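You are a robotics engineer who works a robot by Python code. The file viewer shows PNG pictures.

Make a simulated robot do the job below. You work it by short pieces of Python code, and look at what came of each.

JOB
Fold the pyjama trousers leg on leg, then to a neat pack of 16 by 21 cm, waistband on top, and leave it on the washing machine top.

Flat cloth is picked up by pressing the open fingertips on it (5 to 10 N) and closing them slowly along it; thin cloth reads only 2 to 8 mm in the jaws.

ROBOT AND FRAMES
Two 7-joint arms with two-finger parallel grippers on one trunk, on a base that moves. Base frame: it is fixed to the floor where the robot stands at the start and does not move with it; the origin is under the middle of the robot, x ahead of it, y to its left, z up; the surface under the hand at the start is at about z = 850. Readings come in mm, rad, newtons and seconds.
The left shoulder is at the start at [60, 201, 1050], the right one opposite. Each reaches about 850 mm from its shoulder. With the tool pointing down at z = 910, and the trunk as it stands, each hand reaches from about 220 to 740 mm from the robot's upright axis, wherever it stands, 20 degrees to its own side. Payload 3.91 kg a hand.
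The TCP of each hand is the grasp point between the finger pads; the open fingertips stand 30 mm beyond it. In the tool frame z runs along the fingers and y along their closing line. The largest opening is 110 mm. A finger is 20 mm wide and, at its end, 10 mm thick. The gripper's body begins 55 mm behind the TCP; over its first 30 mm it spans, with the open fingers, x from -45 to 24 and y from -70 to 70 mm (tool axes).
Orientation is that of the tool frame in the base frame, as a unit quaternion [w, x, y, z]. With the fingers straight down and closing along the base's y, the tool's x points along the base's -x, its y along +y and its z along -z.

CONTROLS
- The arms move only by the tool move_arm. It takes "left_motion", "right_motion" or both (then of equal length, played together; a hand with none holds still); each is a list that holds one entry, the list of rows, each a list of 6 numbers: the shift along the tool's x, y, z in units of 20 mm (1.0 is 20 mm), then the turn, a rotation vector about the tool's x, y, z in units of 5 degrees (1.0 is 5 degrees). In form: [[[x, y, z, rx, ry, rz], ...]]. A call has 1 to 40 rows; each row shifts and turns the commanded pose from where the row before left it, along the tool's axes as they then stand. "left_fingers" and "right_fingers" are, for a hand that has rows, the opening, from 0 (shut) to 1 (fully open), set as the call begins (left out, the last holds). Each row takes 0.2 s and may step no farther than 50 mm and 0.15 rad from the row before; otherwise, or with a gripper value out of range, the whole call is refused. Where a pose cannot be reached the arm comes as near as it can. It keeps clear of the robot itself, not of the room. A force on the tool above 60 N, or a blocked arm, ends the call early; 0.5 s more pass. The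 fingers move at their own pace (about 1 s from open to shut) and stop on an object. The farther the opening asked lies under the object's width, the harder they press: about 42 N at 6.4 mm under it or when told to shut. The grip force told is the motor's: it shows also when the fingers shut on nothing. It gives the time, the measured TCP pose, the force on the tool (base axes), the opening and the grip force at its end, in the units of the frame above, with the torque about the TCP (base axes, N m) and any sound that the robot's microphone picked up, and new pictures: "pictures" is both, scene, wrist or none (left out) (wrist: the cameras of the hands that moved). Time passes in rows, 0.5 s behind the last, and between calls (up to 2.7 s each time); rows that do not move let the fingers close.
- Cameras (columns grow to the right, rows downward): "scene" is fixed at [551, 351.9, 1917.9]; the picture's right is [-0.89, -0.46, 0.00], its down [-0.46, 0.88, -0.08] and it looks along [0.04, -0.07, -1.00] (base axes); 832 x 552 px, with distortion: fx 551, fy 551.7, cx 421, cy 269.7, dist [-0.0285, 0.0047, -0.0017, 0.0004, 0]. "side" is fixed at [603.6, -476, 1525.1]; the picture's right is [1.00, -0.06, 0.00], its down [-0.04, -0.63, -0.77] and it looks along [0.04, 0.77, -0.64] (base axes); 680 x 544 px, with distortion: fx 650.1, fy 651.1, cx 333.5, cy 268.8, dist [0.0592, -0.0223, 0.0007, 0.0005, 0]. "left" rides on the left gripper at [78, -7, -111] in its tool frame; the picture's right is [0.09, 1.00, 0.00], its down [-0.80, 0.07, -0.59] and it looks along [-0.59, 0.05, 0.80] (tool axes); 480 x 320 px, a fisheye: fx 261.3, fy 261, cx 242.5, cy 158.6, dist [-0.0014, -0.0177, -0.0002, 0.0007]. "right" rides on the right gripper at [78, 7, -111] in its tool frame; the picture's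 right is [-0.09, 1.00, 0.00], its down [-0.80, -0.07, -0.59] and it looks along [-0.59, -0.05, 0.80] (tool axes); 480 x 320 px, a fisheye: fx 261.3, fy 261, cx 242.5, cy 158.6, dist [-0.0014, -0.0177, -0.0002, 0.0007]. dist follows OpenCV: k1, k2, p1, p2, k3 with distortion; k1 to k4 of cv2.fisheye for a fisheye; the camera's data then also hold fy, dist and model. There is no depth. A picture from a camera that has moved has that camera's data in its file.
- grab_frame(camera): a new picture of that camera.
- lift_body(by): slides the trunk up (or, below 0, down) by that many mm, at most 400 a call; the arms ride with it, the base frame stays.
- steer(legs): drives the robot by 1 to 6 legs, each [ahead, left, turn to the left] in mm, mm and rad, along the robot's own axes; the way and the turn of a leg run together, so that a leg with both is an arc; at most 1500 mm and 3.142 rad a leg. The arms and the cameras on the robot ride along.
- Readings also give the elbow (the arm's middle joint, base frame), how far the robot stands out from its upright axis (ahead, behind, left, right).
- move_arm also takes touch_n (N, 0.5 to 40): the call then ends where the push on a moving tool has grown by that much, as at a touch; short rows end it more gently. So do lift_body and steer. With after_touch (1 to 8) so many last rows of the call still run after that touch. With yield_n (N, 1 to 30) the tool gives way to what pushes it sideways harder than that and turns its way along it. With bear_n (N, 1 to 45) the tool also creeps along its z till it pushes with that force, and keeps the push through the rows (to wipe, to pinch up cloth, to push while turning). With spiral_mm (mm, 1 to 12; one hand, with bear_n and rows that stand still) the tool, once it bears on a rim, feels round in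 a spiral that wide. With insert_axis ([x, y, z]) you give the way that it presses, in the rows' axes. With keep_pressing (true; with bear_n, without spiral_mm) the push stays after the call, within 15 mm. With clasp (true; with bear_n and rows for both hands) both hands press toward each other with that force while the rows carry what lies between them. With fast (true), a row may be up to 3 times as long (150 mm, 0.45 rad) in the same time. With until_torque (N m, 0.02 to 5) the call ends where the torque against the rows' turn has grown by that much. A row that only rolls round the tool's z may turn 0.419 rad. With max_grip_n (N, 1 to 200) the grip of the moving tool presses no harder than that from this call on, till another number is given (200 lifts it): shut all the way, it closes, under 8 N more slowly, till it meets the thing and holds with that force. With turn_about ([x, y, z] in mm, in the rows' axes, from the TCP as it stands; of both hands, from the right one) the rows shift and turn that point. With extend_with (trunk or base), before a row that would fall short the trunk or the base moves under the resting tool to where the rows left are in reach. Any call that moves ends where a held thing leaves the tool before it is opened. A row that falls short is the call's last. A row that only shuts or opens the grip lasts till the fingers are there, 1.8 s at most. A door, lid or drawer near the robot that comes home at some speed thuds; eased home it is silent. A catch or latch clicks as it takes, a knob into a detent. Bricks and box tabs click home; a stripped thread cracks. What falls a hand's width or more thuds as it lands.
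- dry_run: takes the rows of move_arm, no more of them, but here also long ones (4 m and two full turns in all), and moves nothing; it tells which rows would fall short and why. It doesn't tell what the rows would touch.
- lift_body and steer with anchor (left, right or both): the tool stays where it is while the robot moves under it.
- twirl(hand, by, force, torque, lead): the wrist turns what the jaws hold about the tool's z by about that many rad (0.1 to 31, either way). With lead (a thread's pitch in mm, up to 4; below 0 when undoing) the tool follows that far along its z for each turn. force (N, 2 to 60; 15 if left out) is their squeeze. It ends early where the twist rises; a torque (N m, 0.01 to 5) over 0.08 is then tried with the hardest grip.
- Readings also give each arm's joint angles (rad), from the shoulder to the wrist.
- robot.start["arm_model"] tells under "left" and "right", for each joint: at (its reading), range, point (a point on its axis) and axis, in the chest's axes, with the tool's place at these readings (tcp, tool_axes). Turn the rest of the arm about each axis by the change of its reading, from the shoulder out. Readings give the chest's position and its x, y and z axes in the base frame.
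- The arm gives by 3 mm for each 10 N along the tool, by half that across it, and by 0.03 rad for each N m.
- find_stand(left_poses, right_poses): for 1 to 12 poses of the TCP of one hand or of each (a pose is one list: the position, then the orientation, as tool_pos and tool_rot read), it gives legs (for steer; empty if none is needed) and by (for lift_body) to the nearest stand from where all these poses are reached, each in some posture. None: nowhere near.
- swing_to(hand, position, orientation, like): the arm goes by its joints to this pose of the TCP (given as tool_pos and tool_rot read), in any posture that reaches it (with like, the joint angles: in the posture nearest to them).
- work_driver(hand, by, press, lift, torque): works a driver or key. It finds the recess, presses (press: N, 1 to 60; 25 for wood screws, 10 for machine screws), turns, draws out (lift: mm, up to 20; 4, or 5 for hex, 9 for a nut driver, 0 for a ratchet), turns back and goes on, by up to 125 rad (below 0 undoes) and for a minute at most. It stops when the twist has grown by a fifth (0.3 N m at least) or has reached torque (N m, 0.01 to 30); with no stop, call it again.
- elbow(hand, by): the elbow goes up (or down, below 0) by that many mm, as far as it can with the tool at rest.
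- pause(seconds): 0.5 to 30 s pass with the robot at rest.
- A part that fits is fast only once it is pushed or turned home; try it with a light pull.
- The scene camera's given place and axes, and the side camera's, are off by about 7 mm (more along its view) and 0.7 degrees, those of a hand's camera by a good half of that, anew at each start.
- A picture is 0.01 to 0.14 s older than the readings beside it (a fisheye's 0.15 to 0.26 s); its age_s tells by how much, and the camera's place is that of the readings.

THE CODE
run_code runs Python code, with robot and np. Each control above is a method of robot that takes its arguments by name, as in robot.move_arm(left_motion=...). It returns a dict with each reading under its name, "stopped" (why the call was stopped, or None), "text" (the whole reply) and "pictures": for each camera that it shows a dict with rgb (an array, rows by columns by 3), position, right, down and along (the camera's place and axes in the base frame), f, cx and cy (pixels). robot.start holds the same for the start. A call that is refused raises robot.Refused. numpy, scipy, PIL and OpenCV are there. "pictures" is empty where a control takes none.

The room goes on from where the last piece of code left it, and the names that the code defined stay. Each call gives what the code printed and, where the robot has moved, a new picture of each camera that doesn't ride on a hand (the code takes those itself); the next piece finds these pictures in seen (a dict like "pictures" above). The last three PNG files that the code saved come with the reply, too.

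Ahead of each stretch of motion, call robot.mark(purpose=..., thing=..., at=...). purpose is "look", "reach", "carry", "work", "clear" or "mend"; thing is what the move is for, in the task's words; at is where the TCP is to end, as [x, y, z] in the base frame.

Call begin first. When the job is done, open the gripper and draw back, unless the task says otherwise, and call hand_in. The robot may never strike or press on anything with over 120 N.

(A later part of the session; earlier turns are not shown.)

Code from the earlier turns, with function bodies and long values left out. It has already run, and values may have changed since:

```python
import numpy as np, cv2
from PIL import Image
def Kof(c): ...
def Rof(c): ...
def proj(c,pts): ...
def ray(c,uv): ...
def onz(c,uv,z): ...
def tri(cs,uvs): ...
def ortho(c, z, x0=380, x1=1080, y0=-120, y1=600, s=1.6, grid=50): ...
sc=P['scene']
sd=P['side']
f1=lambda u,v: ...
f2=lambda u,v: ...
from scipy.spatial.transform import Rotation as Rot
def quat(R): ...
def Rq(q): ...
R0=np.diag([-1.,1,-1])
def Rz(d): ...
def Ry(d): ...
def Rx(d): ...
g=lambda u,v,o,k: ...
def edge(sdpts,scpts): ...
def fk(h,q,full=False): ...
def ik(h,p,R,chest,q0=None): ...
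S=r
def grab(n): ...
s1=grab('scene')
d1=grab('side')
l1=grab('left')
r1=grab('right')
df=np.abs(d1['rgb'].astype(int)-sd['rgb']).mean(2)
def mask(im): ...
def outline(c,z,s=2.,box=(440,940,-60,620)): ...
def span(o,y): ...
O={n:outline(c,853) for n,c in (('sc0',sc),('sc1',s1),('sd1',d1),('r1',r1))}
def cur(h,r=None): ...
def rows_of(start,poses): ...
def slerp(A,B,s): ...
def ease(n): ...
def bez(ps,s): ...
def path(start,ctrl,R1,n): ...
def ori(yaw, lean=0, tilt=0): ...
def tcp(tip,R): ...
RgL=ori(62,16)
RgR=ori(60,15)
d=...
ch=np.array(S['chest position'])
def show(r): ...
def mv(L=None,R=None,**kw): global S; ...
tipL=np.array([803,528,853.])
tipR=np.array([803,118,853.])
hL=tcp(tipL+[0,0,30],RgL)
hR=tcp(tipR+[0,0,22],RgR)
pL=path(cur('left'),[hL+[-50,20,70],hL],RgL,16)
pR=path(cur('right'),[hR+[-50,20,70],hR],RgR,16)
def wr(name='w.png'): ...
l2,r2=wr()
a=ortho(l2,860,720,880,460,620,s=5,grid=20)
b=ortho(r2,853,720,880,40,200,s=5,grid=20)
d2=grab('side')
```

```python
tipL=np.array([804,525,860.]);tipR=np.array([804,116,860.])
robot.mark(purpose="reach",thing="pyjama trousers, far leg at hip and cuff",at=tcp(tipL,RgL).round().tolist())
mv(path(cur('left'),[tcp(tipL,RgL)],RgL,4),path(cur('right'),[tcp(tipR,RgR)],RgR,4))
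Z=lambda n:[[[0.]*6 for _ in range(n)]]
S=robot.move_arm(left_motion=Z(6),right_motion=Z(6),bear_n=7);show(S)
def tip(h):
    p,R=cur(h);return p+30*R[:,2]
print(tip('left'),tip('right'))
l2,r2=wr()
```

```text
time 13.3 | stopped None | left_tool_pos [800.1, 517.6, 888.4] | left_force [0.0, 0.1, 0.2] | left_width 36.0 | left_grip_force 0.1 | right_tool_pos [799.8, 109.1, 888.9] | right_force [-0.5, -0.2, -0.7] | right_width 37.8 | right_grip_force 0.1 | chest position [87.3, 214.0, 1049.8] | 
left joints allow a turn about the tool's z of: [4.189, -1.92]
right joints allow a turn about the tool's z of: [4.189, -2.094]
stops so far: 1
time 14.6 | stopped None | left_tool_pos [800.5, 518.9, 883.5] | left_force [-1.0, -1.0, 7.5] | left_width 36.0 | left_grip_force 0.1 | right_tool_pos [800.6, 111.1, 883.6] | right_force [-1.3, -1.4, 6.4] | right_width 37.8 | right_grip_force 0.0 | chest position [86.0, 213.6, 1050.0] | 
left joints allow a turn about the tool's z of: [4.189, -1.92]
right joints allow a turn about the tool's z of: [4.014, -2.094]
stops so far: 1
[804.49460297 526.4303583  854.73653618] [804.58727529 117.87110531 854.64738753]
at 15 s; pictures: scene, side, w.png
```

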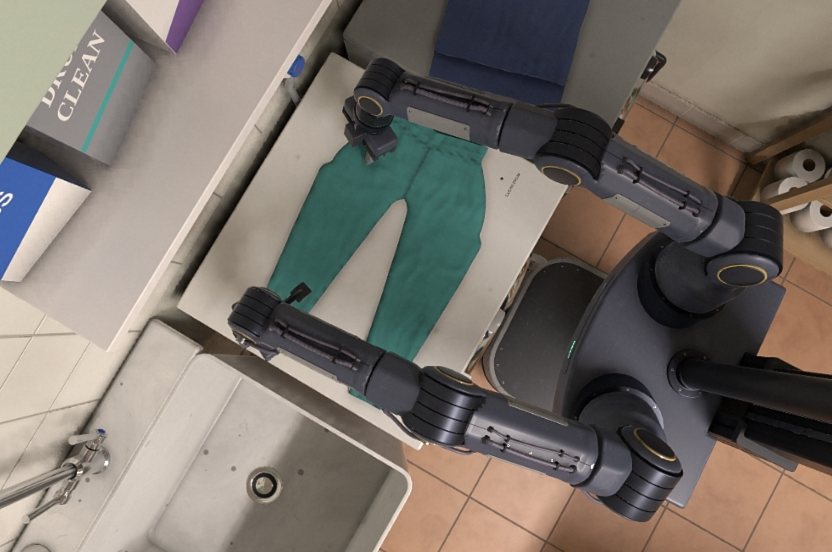

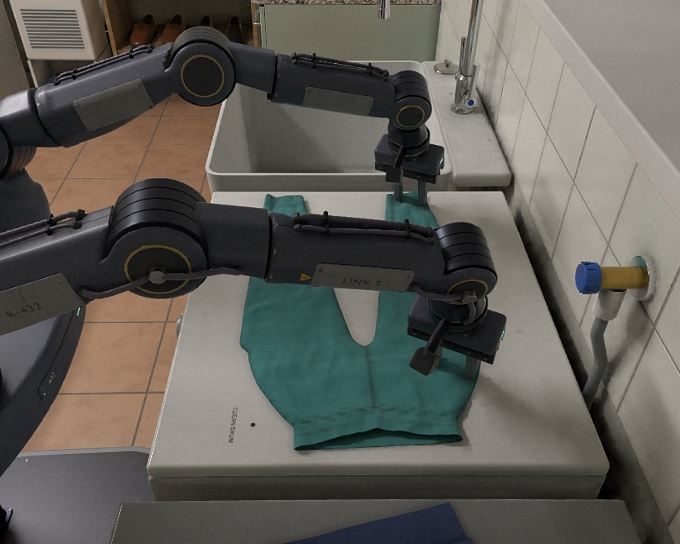

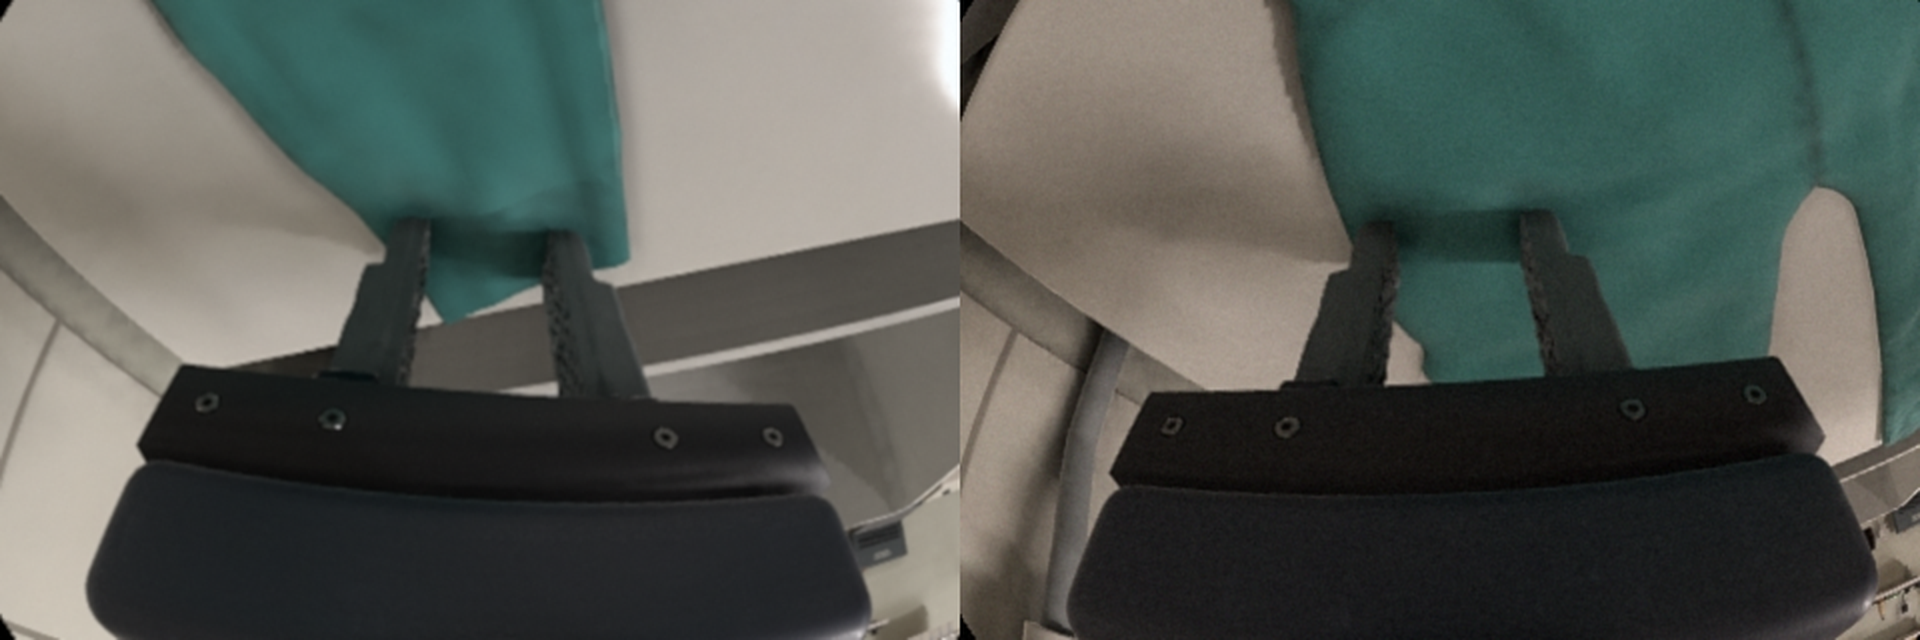

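```python
robot.mark(purpose="work",thing="pyjama trousers, pinch far leg",at=(cur('left')[0]+14*RgL[:,1]).round().tolist())
rw=[[[0,d/20,0,0,0,0] for d in (2,3,3.5,3.5,2,0,0,0)]]
S=robot.move_arm(left_motion=rw,right_motion=rw,left_fingers=0,right_fingers=0,bear_n=7,max_grip_n=35);show(S)
print(tip('left'),tip('right'))
l2,r2=wr()
```

```text
time 16.4 | stopped None | left_tool_pos [789.2, 525.4, 883.5] | left_force [0.8, -1.1, 7.7] | left_width 2.7 | left_grip_force 42.1 | right_tool_pos [789.5, 118.7, 883.7] | right_force [0.7, -0.1, 6.1] | right_width 2.8 | right_grip_force 41.8 | chest position [86.2, 213.8, 1049.9] | 
left joints allow a turn about the tool's z of: [4.189, -2.094]
right joints allow a turn about the tool's z of: [4.189, -2.094]
stops so far: 1
[793.37809986 532.75159845 854.71636781] [793.56025631 125.44894701 854.75235704]
at 16 s; pictures: scene, side, w.png
```

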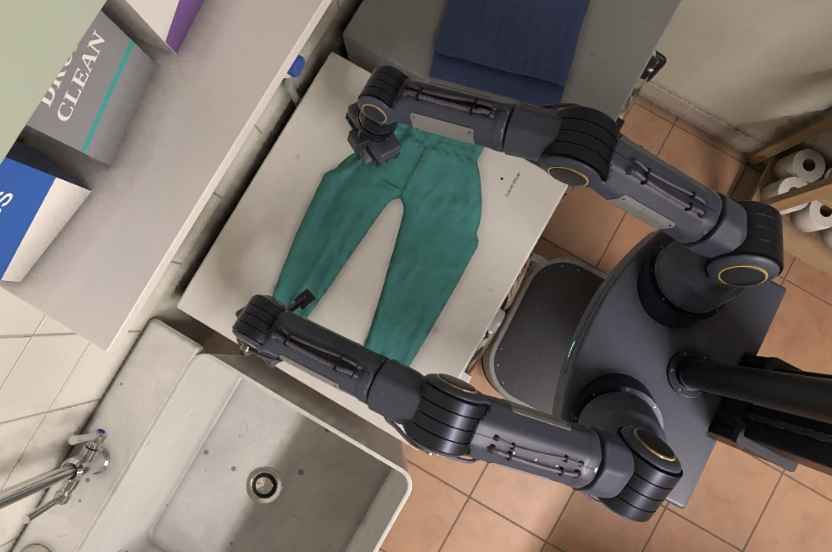

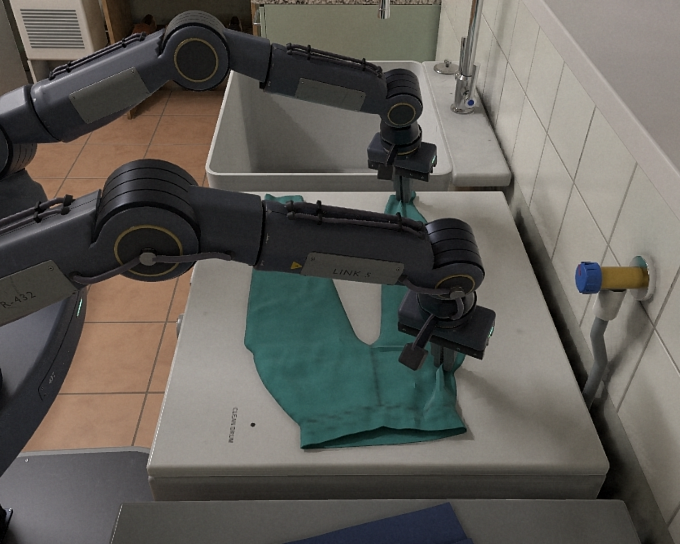

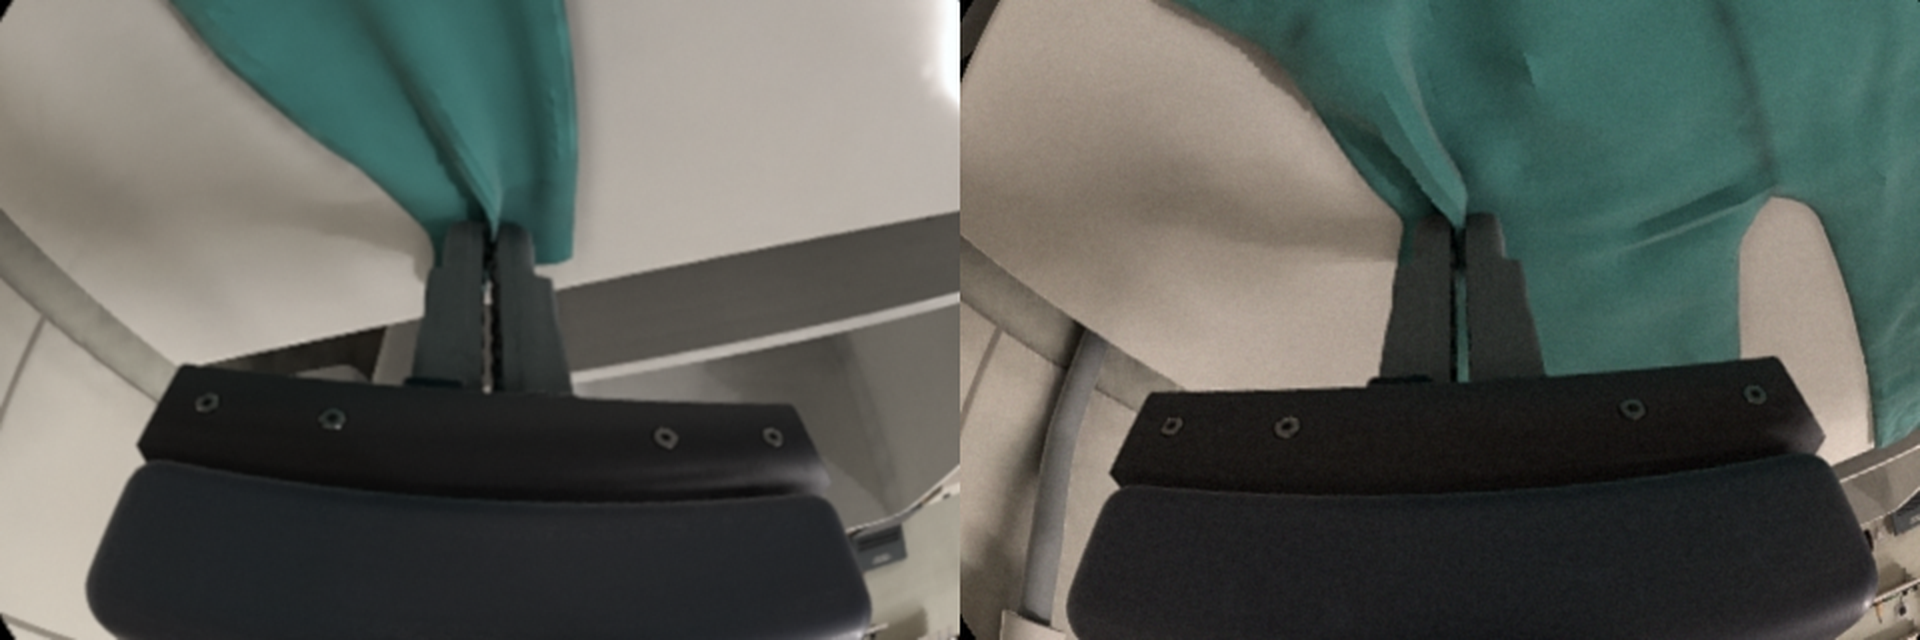

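```python
def both(z=853,box=(460,900,-50,600),s=1.7,names=('a.png','b.png')):
    a=grab('scene');b=grab('side')
    Image.fromarray(ortho(a,z,*box,s=s)).save(names[0]);Image.fromarray(ortho(b,z,*box,s=s)).save(names[1]);return a,b
s3,d3=both()
```

```text
at 16 s; pictures: a.png, b.png
```

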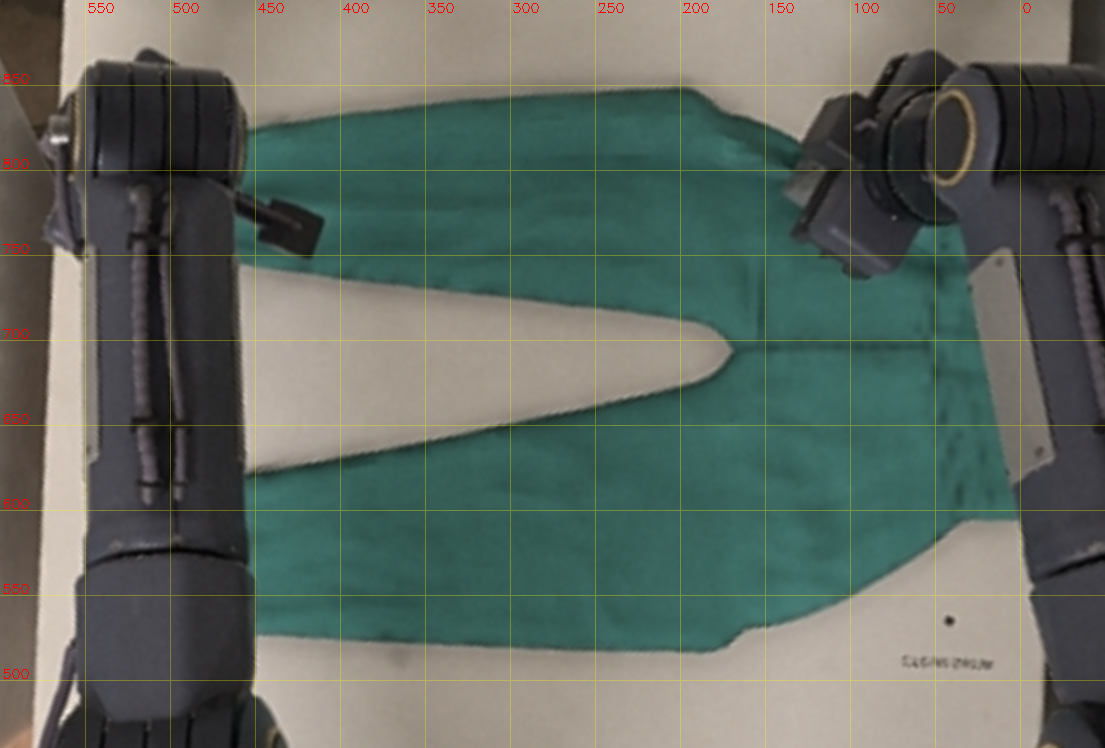

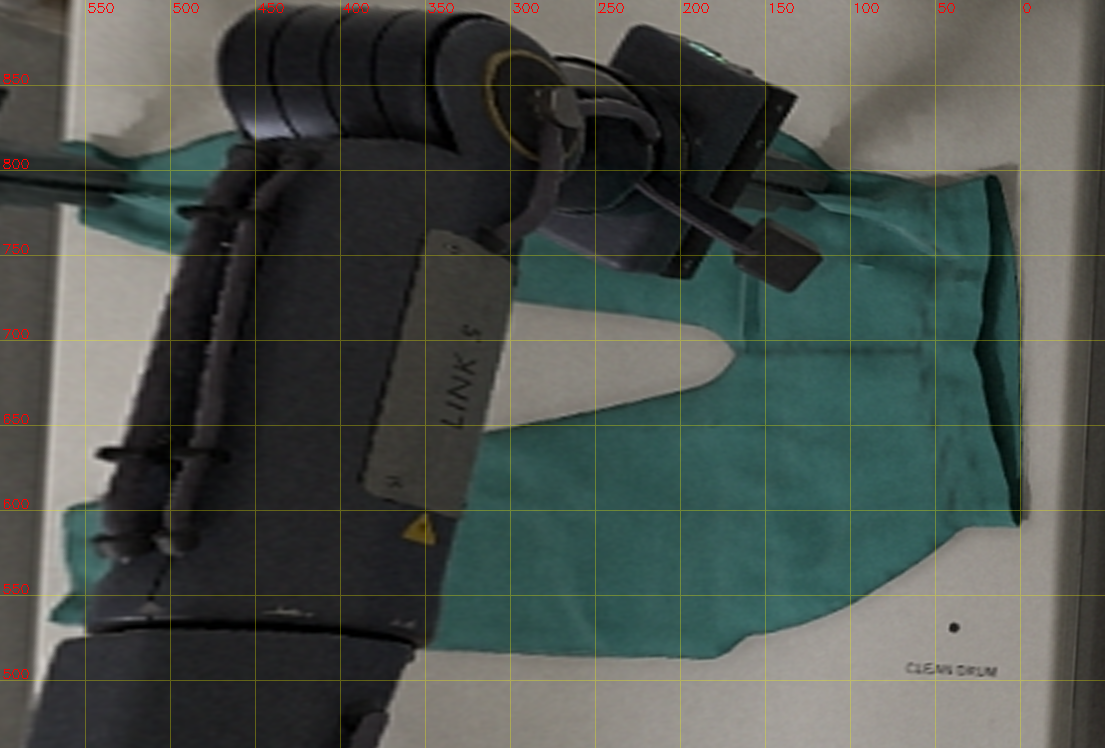

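```python
ReL=ori(112,10,35);ReR=ori(115,10,35)
L0,R0p=tip('left'),tip('right');RL0=cur('left')[1];RR0=cur('right')[1]
LE=np.array([575,535,866.]);RE=np.array([587,128,868.])
def arc(a,b,th,h):
    s=(1-np.cos(th))/2;k=1-0.07*np.sin(th)**.7 if 0<th<np.pi else 1
    m=(a+b)/2;p=m+(a-m)*np.cos(th)*k;p[2]=a[2]+(b[2]-a[2])*s+h*np.sin(th)*k;return p
def seg(a,b,Ra,Rb,h,ths):
    out=[]
    for t in ths:
        R=slerp(Ra,Rb,t/np.pi);out.append((tcp(arc(a,b,t,h),R),R))
    return out
allth=np.radians(np.linspace(8,180,22))
print(robot.dry_run(left_motion=rows_of(cur('left'),seg(L0,LE,RL0,ReL,103,allth)),right_motion=rows_of(cur('right'),seg(R0p,RE,RR0,ReR,95,allth)))['text'])
ths=np.radians(105*ease(11))
pl=seg(L0,LE,RL0,ReL,103,ths);pr=seg(R0p,RE,RR0,ReR,95,ths)
robot.mark(purpose="work",thing="pyjama trousers, fold leg on leg",at=tcp(LE,ReL).round().tolist())
mv(pl,pr)
print(tip('left'),tip('right'))
l2,r2=wr()
def zoom(name='b.png',box=(200,130,560,480),k=3):
    d=grab('side');Image.fromarray(d['rgb']).crop(box).resize(((box[2]-box[0])*k,(box[3]-box[1])*k),Image.LANCZOS).save(name);return d
zoom()
```

```text
every row is in reach
time 19.6 | stopped None | left_tool_pos [647.2, 527.1, 978.2] | left_force [0.2, -0.8, -0.2] | left_width 2.7 | left_grip_force 41.4 | right_tool_pos [654.7, 119.6, 972.5] | right_force [-0.1, 0.5, -0.9] | right_width 2.8 | right_grip_force 42.2 | chest position [86.2, 214.0, 1049.8] | 
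left joints allow a turn about the tool's z of: [5.236, -2.269]
right joints allow a turn about the tool's z of: [5.236, -2.269]
stops so far: 1
[657.59165285 535.36047645 951.29687602] [664.90477543 127.90540335 945.53923529]
at 20 s; pictures: scene, side, w.png, b.png
```

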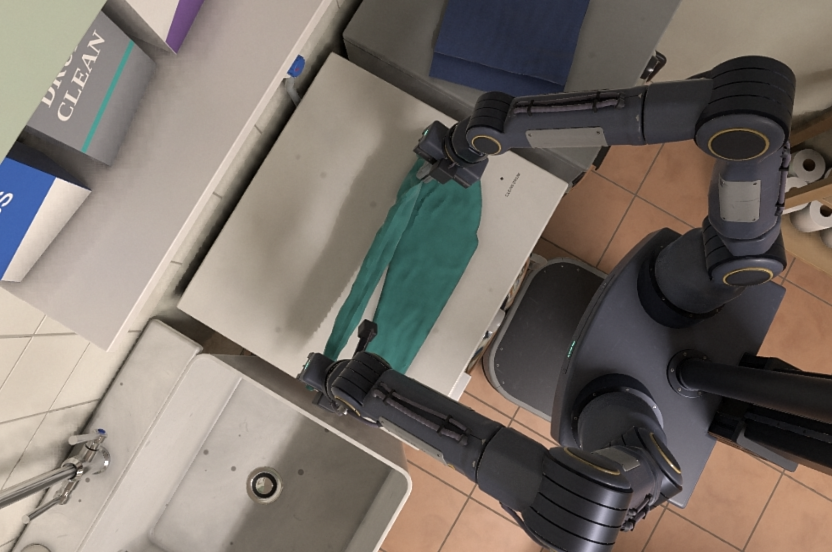

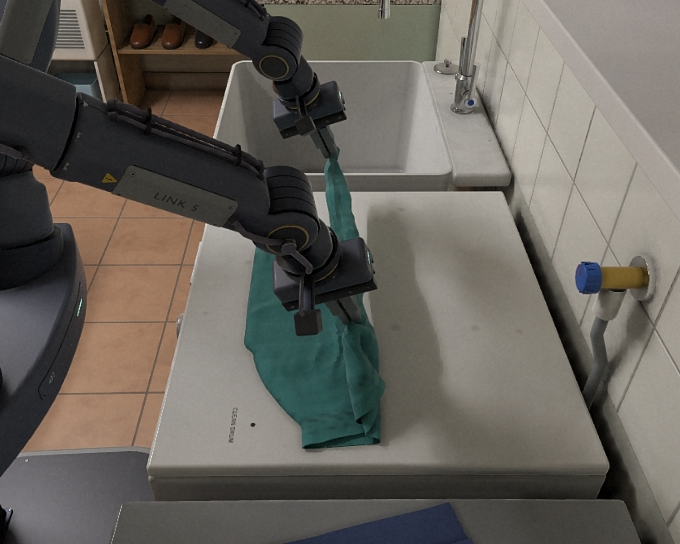

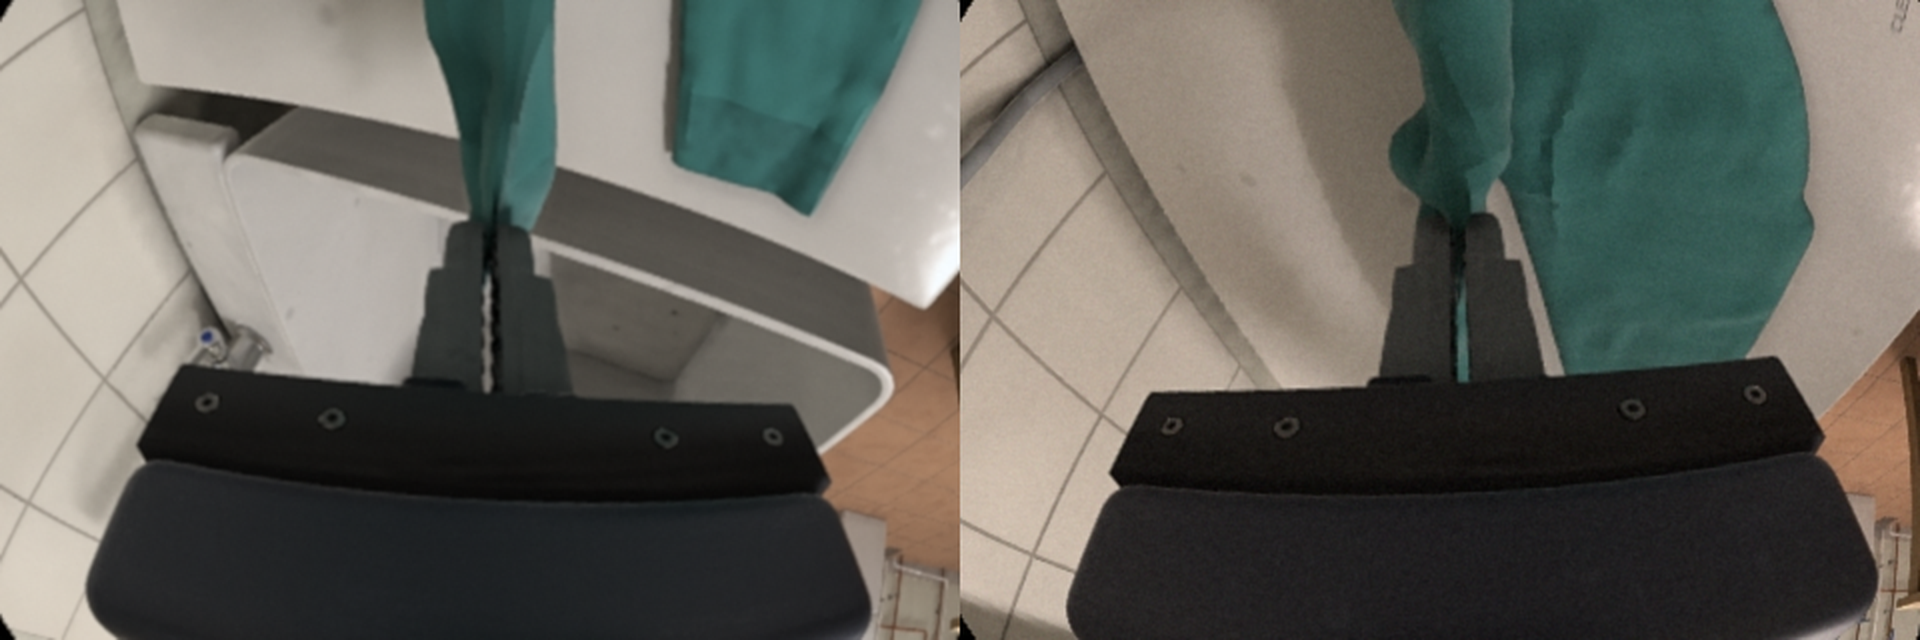

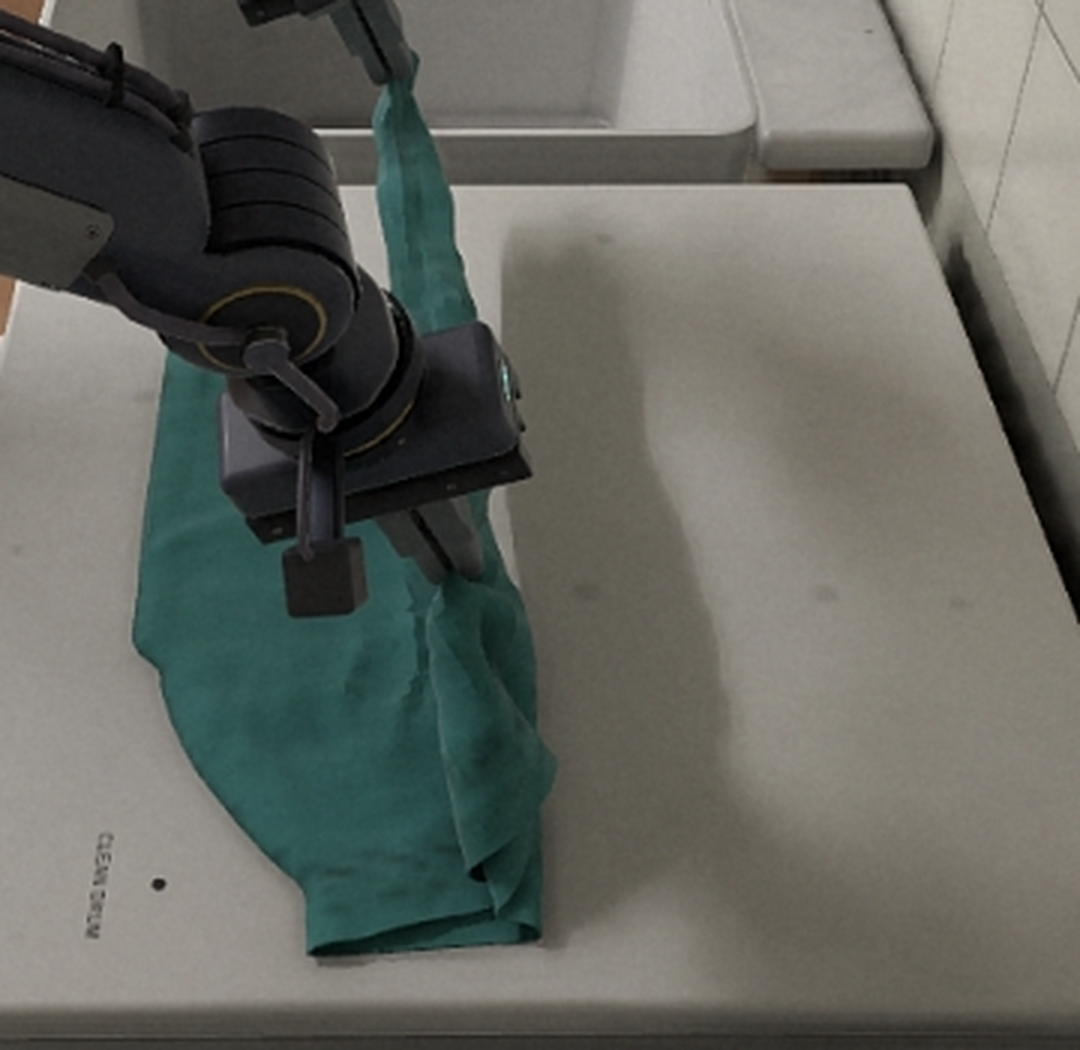

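```python
s4=grab('scene');d4=grab('side')
Image.fromarray(s4['rgb']).crop((300,110,510,400)).resize((1050,1450),Image.LANCZOS).save('a.png')
Image.fromarray(d4['rgb']).crop((280,290,420,460)).resize((1120,1360),Image.BICUBIC).save('b.png')
Image.fromarray(ortho(s4,915,560,800,-30,580,s=2.5)).save('c.png')
```

```text
at 20 s; pictures: a.png, b.png, c.png
```

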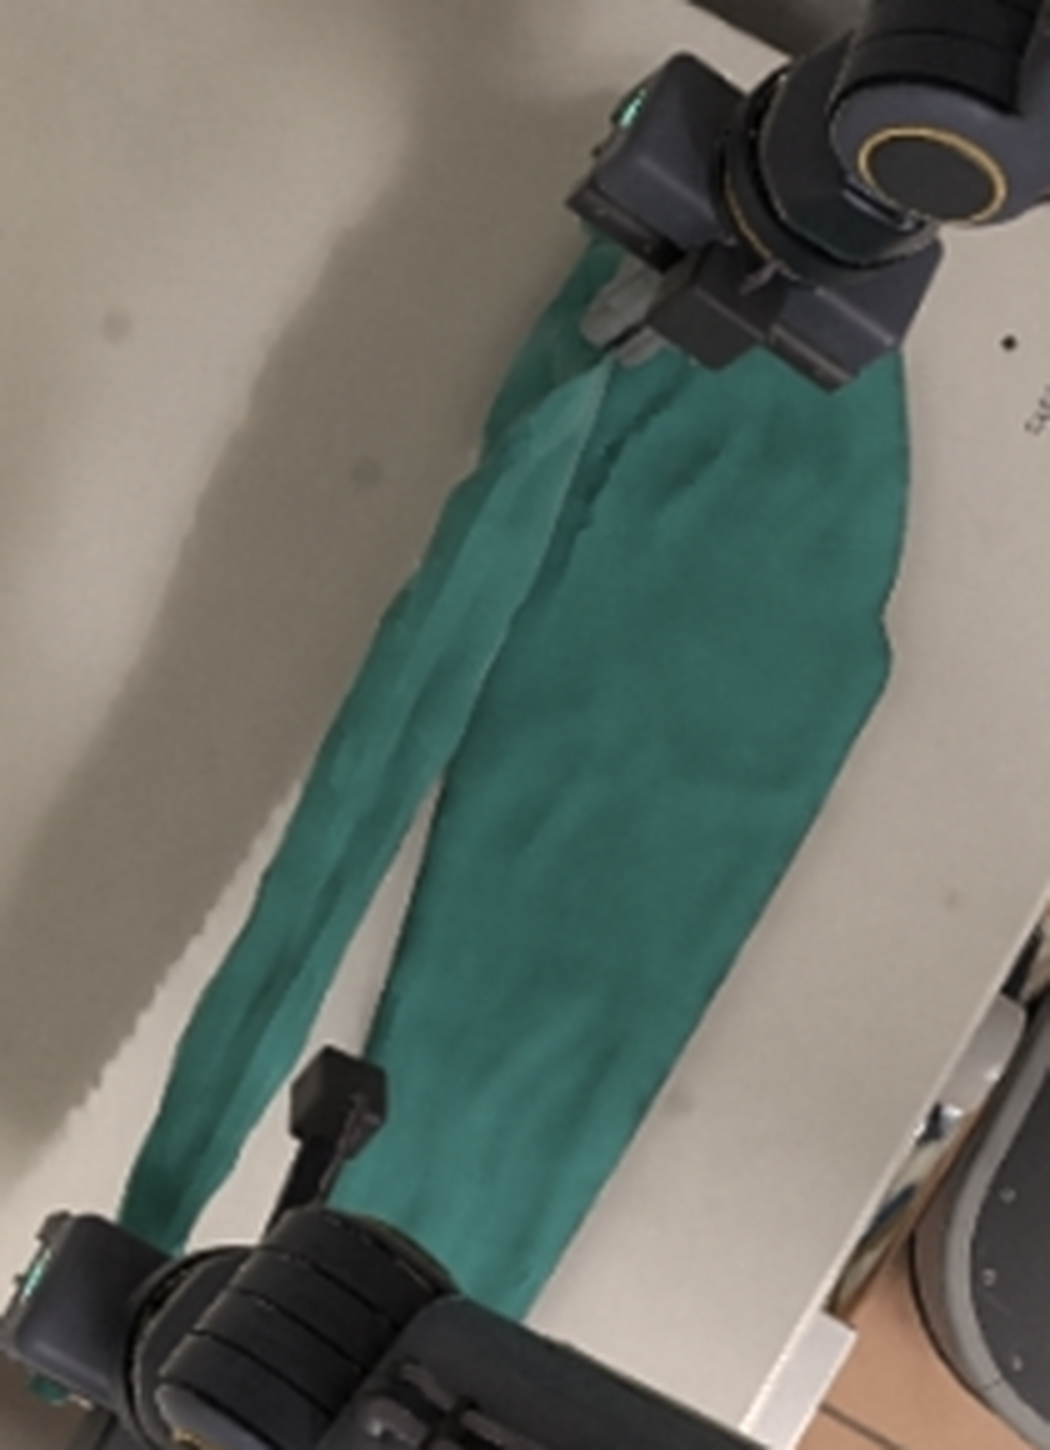

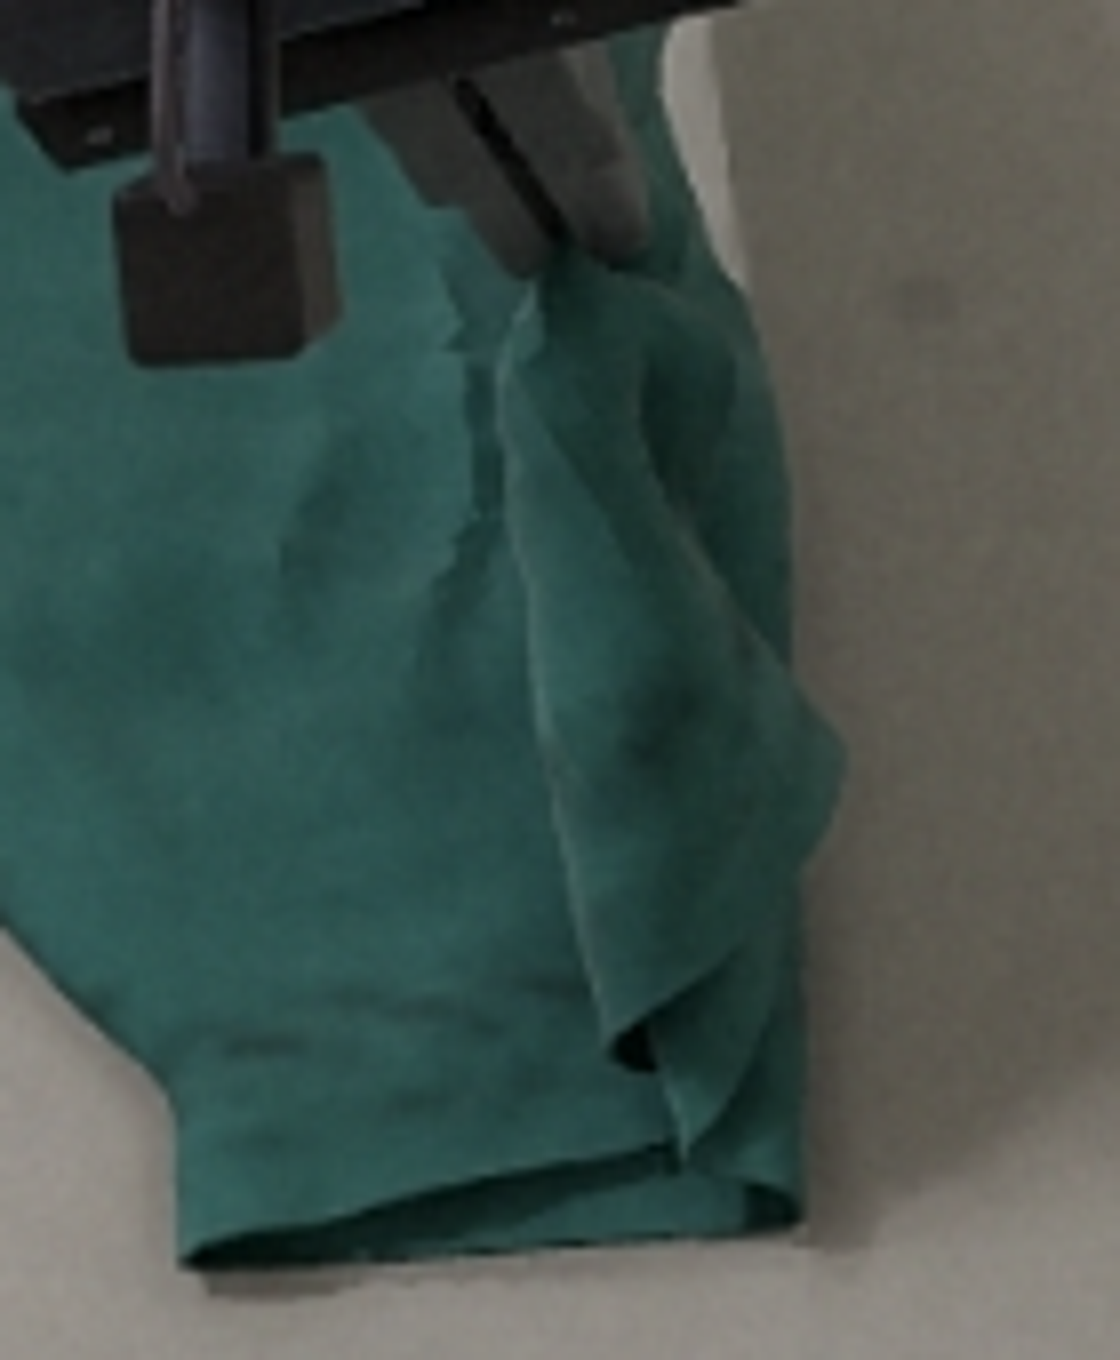

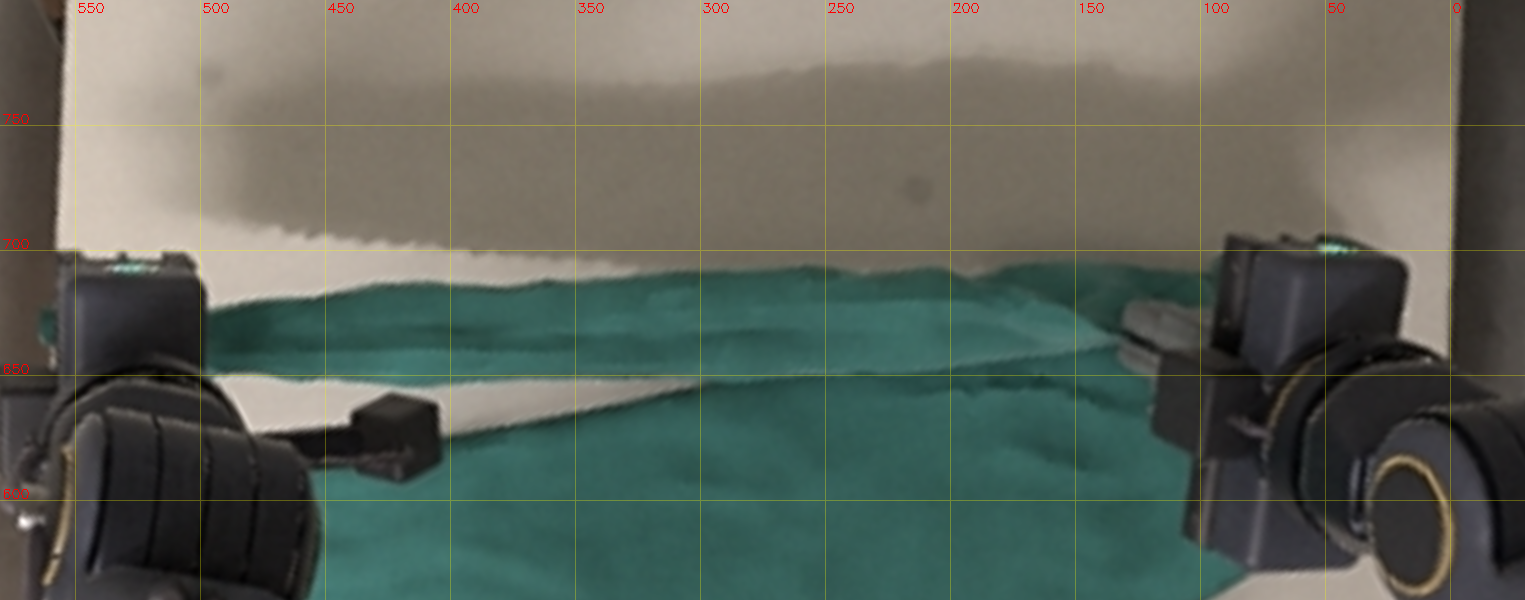

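```python
ths=np.radians(105+75*ease(6))
pl=seg(L0,LE,RL0,ReL,103,ths);pr=seg(R0p,RE,RR0,ReR,95,ths)
mv(pl,pr)
print(tip('left'),tip('right'))
l2,r2=wr()
s5=grab('scene');Image.fromarray(ortho(s5,860,480,760,-30,580,s=2.5)).save('c.png')
zoom(box=(200,150,460,480),k=4)
```

```text
time 22.1 | stopped None | left_tool_pos [561.6, 523.8, 890.7] | left_force [0.0, -0.8, 0.2] | left_width 2.6 | left_grip_force 42.3 | right_tool_pos [574.0, 116.3, 890.9] | right_force [-0.6, 0.0, -0.8] | right_width 2.7 | right_grip_force 41.9 | chest position [85.8, 213.5, 1049.8] | 
left joints allow a turn about the tool's z of: [6.283, -2.618]
right joints allow a turn about the tool's z of: [6.283, -2.618]
stops so far: 1
[576.0009915  534.19689828 866.52323532] [587.90421605 127.46147037 866.77336834]
at 22 s; pictures: scene, side, w.png, c.png, b.png
```

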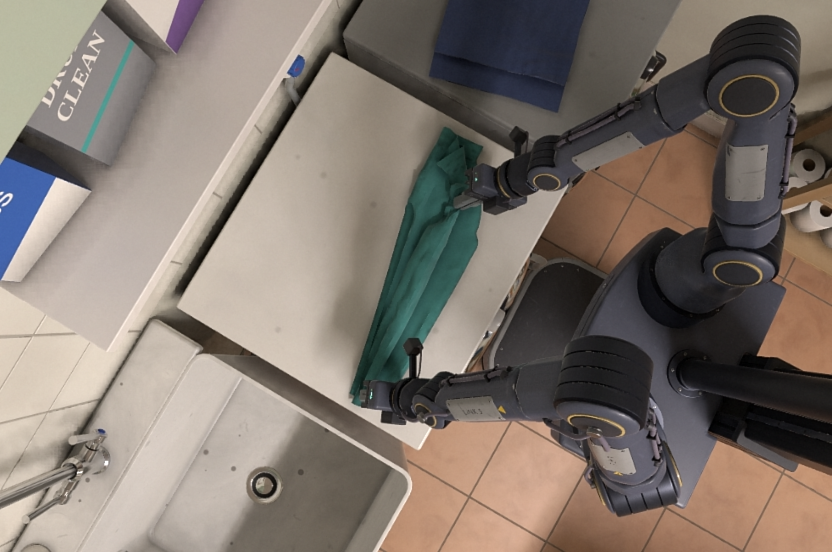

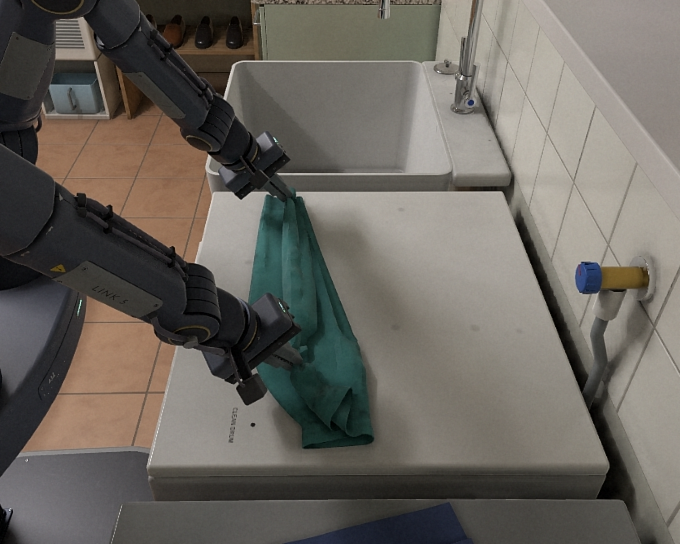

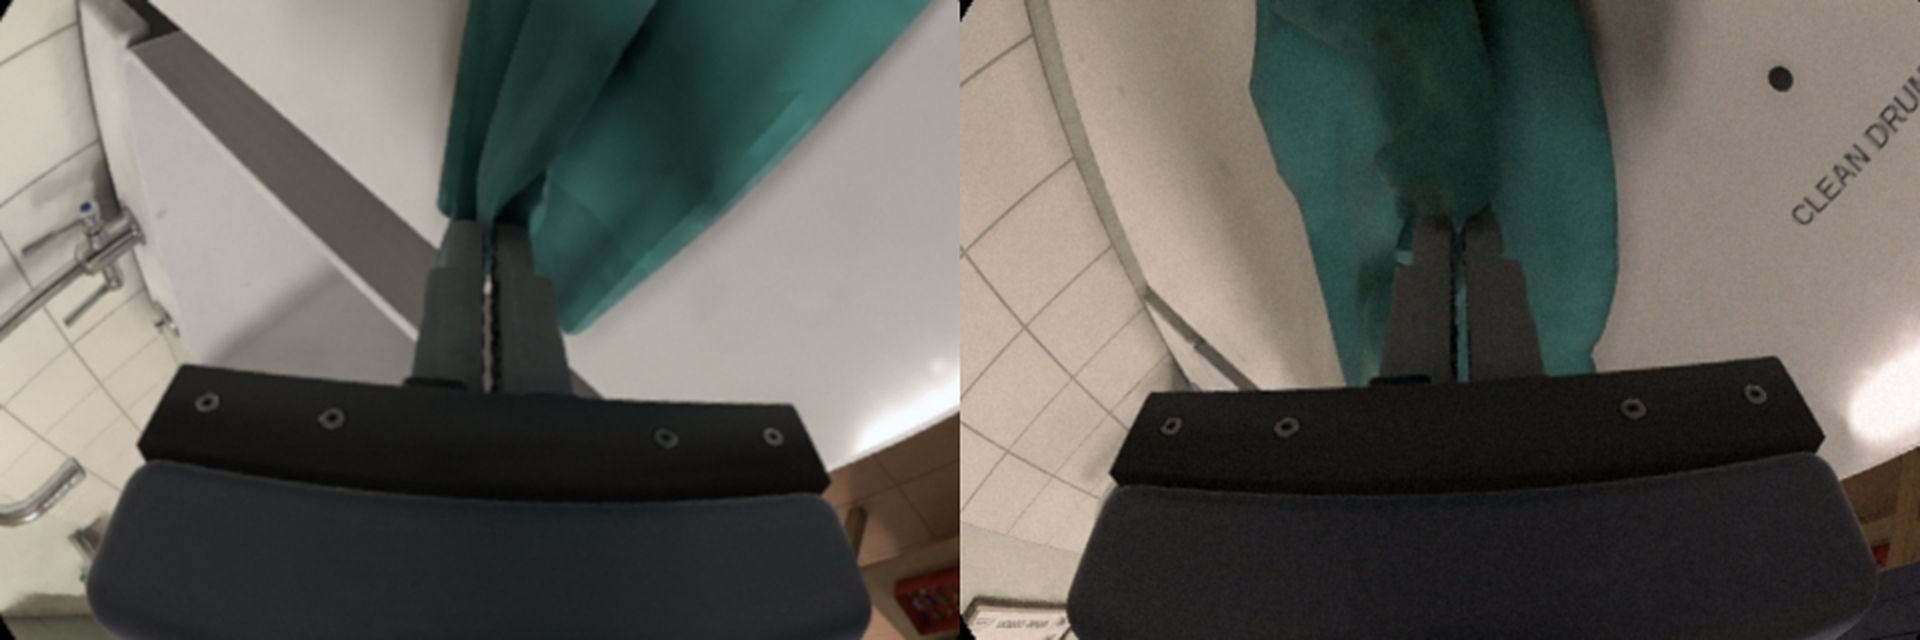

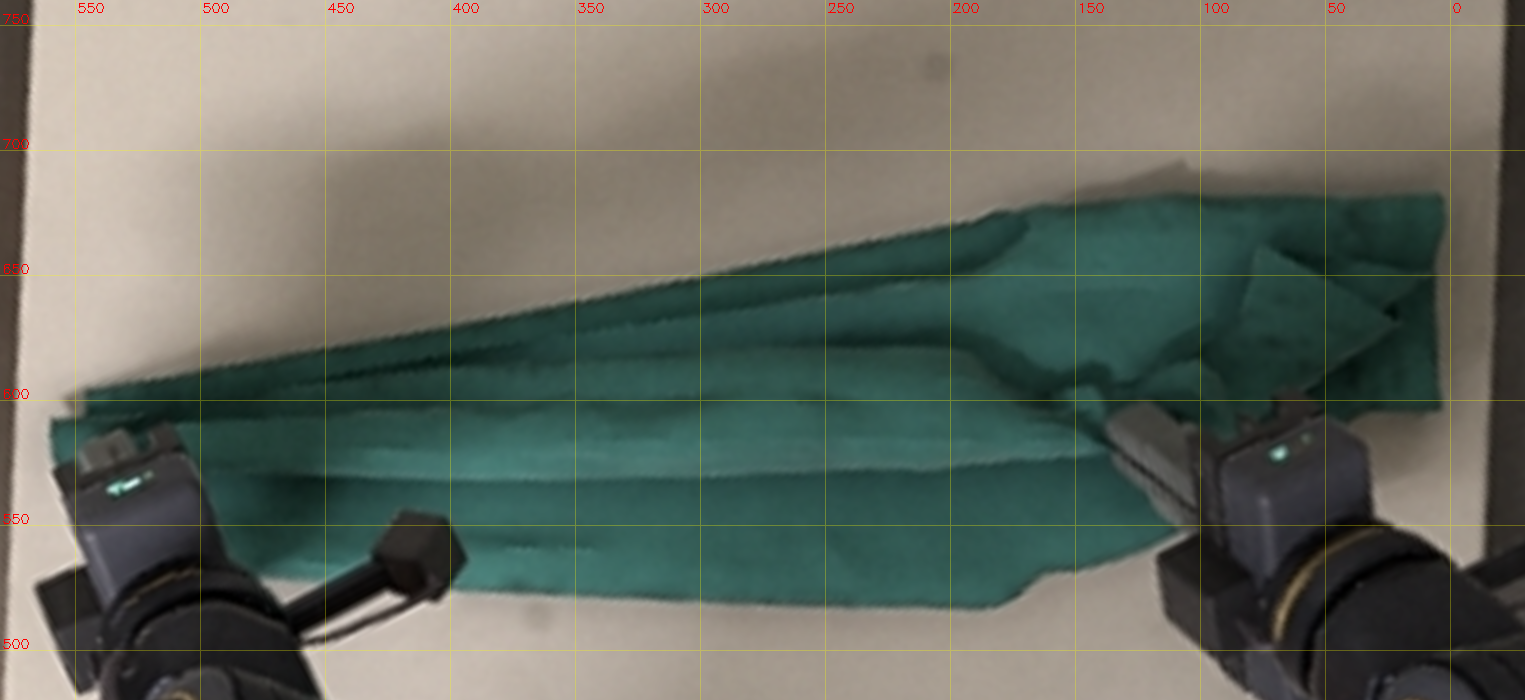

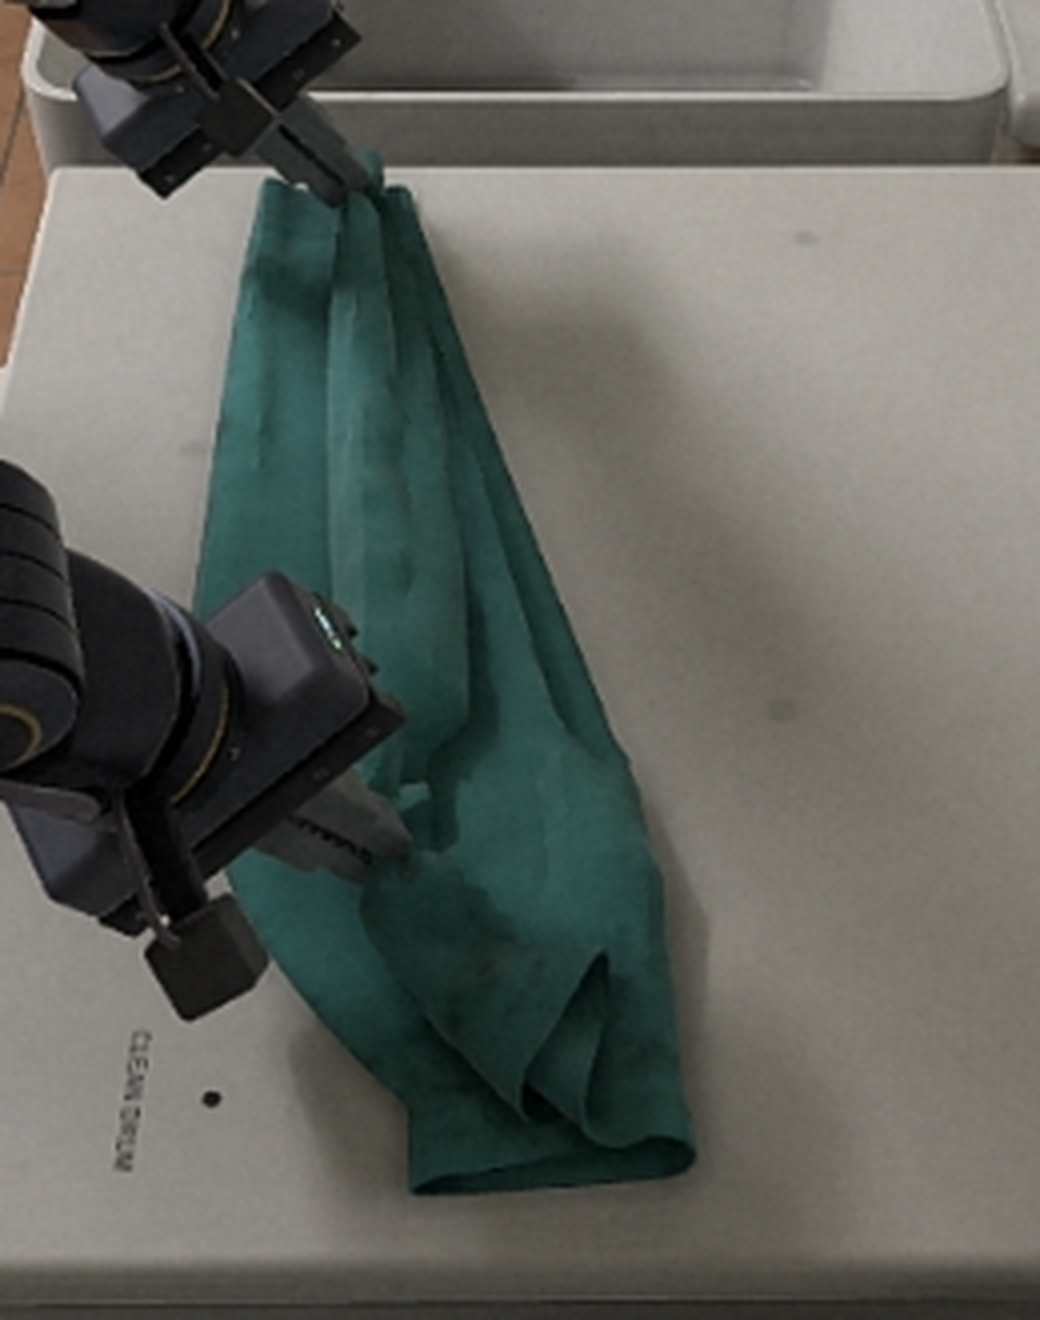

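```python
def line(a,b,R,n,Rb=None):
    a=np.array(a,float);b=np.array(b,float);out=[]
    for s in ease(n):
        Q=R if Rb is None else slerp(R,Rb,s);out.append((tcp(a+(b-a)*s,Q),Q))
    return out
aL=[662,530,940];aR=[669,128,936];LE=np.array([581,527,866.]);RE=np.array([592,128,867.])
robot.mark(purpose="mend",thing="pyjama trousers, lay leg on leg",at=tcp(LE,ReL).round().tolist())
pl=line(tip('left'),aL,ReL,6)+line(aL,LE,ReL,8);pr=line(tip('right'),aR,ReR,6)+line(aR,RE,ReR,8)
mv(pl,pr)
print(tip('left'),tip('right'))
s5=grab('scene');Image.fromarray(ortho(s5,860,480,760,-30,580,s=2.5)).save('c.png')
zoom(box=(200,150,460,480),k=4)
```

```text
time 25.6 | stopped None | left_tool_pos [566.2, 516.2, 890.1] | left_force [0.1, -0.1, -0.1] | left_width 2.6 | left_grip_force 42.0 | right_tool_pos [578.7, 116.8, 891.7] | right_force [-0.1, -0.2, -1.1] | right_width 2.7 | right_grip_force 42.1 | chest position [85.9, 213.5, 1049.6] | 
left joints allow a turn about the tool's z of: [6.283, -2.618]
right joints allow a turn about the tool's z of: [6.283, -2.618]
stops so far: 1
[580.53194976 526.64823009 865.90434535] [592.64769347 127.75530282 867.50406673]
at 26 s; pictures: scene, side, c.png, b.png
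```

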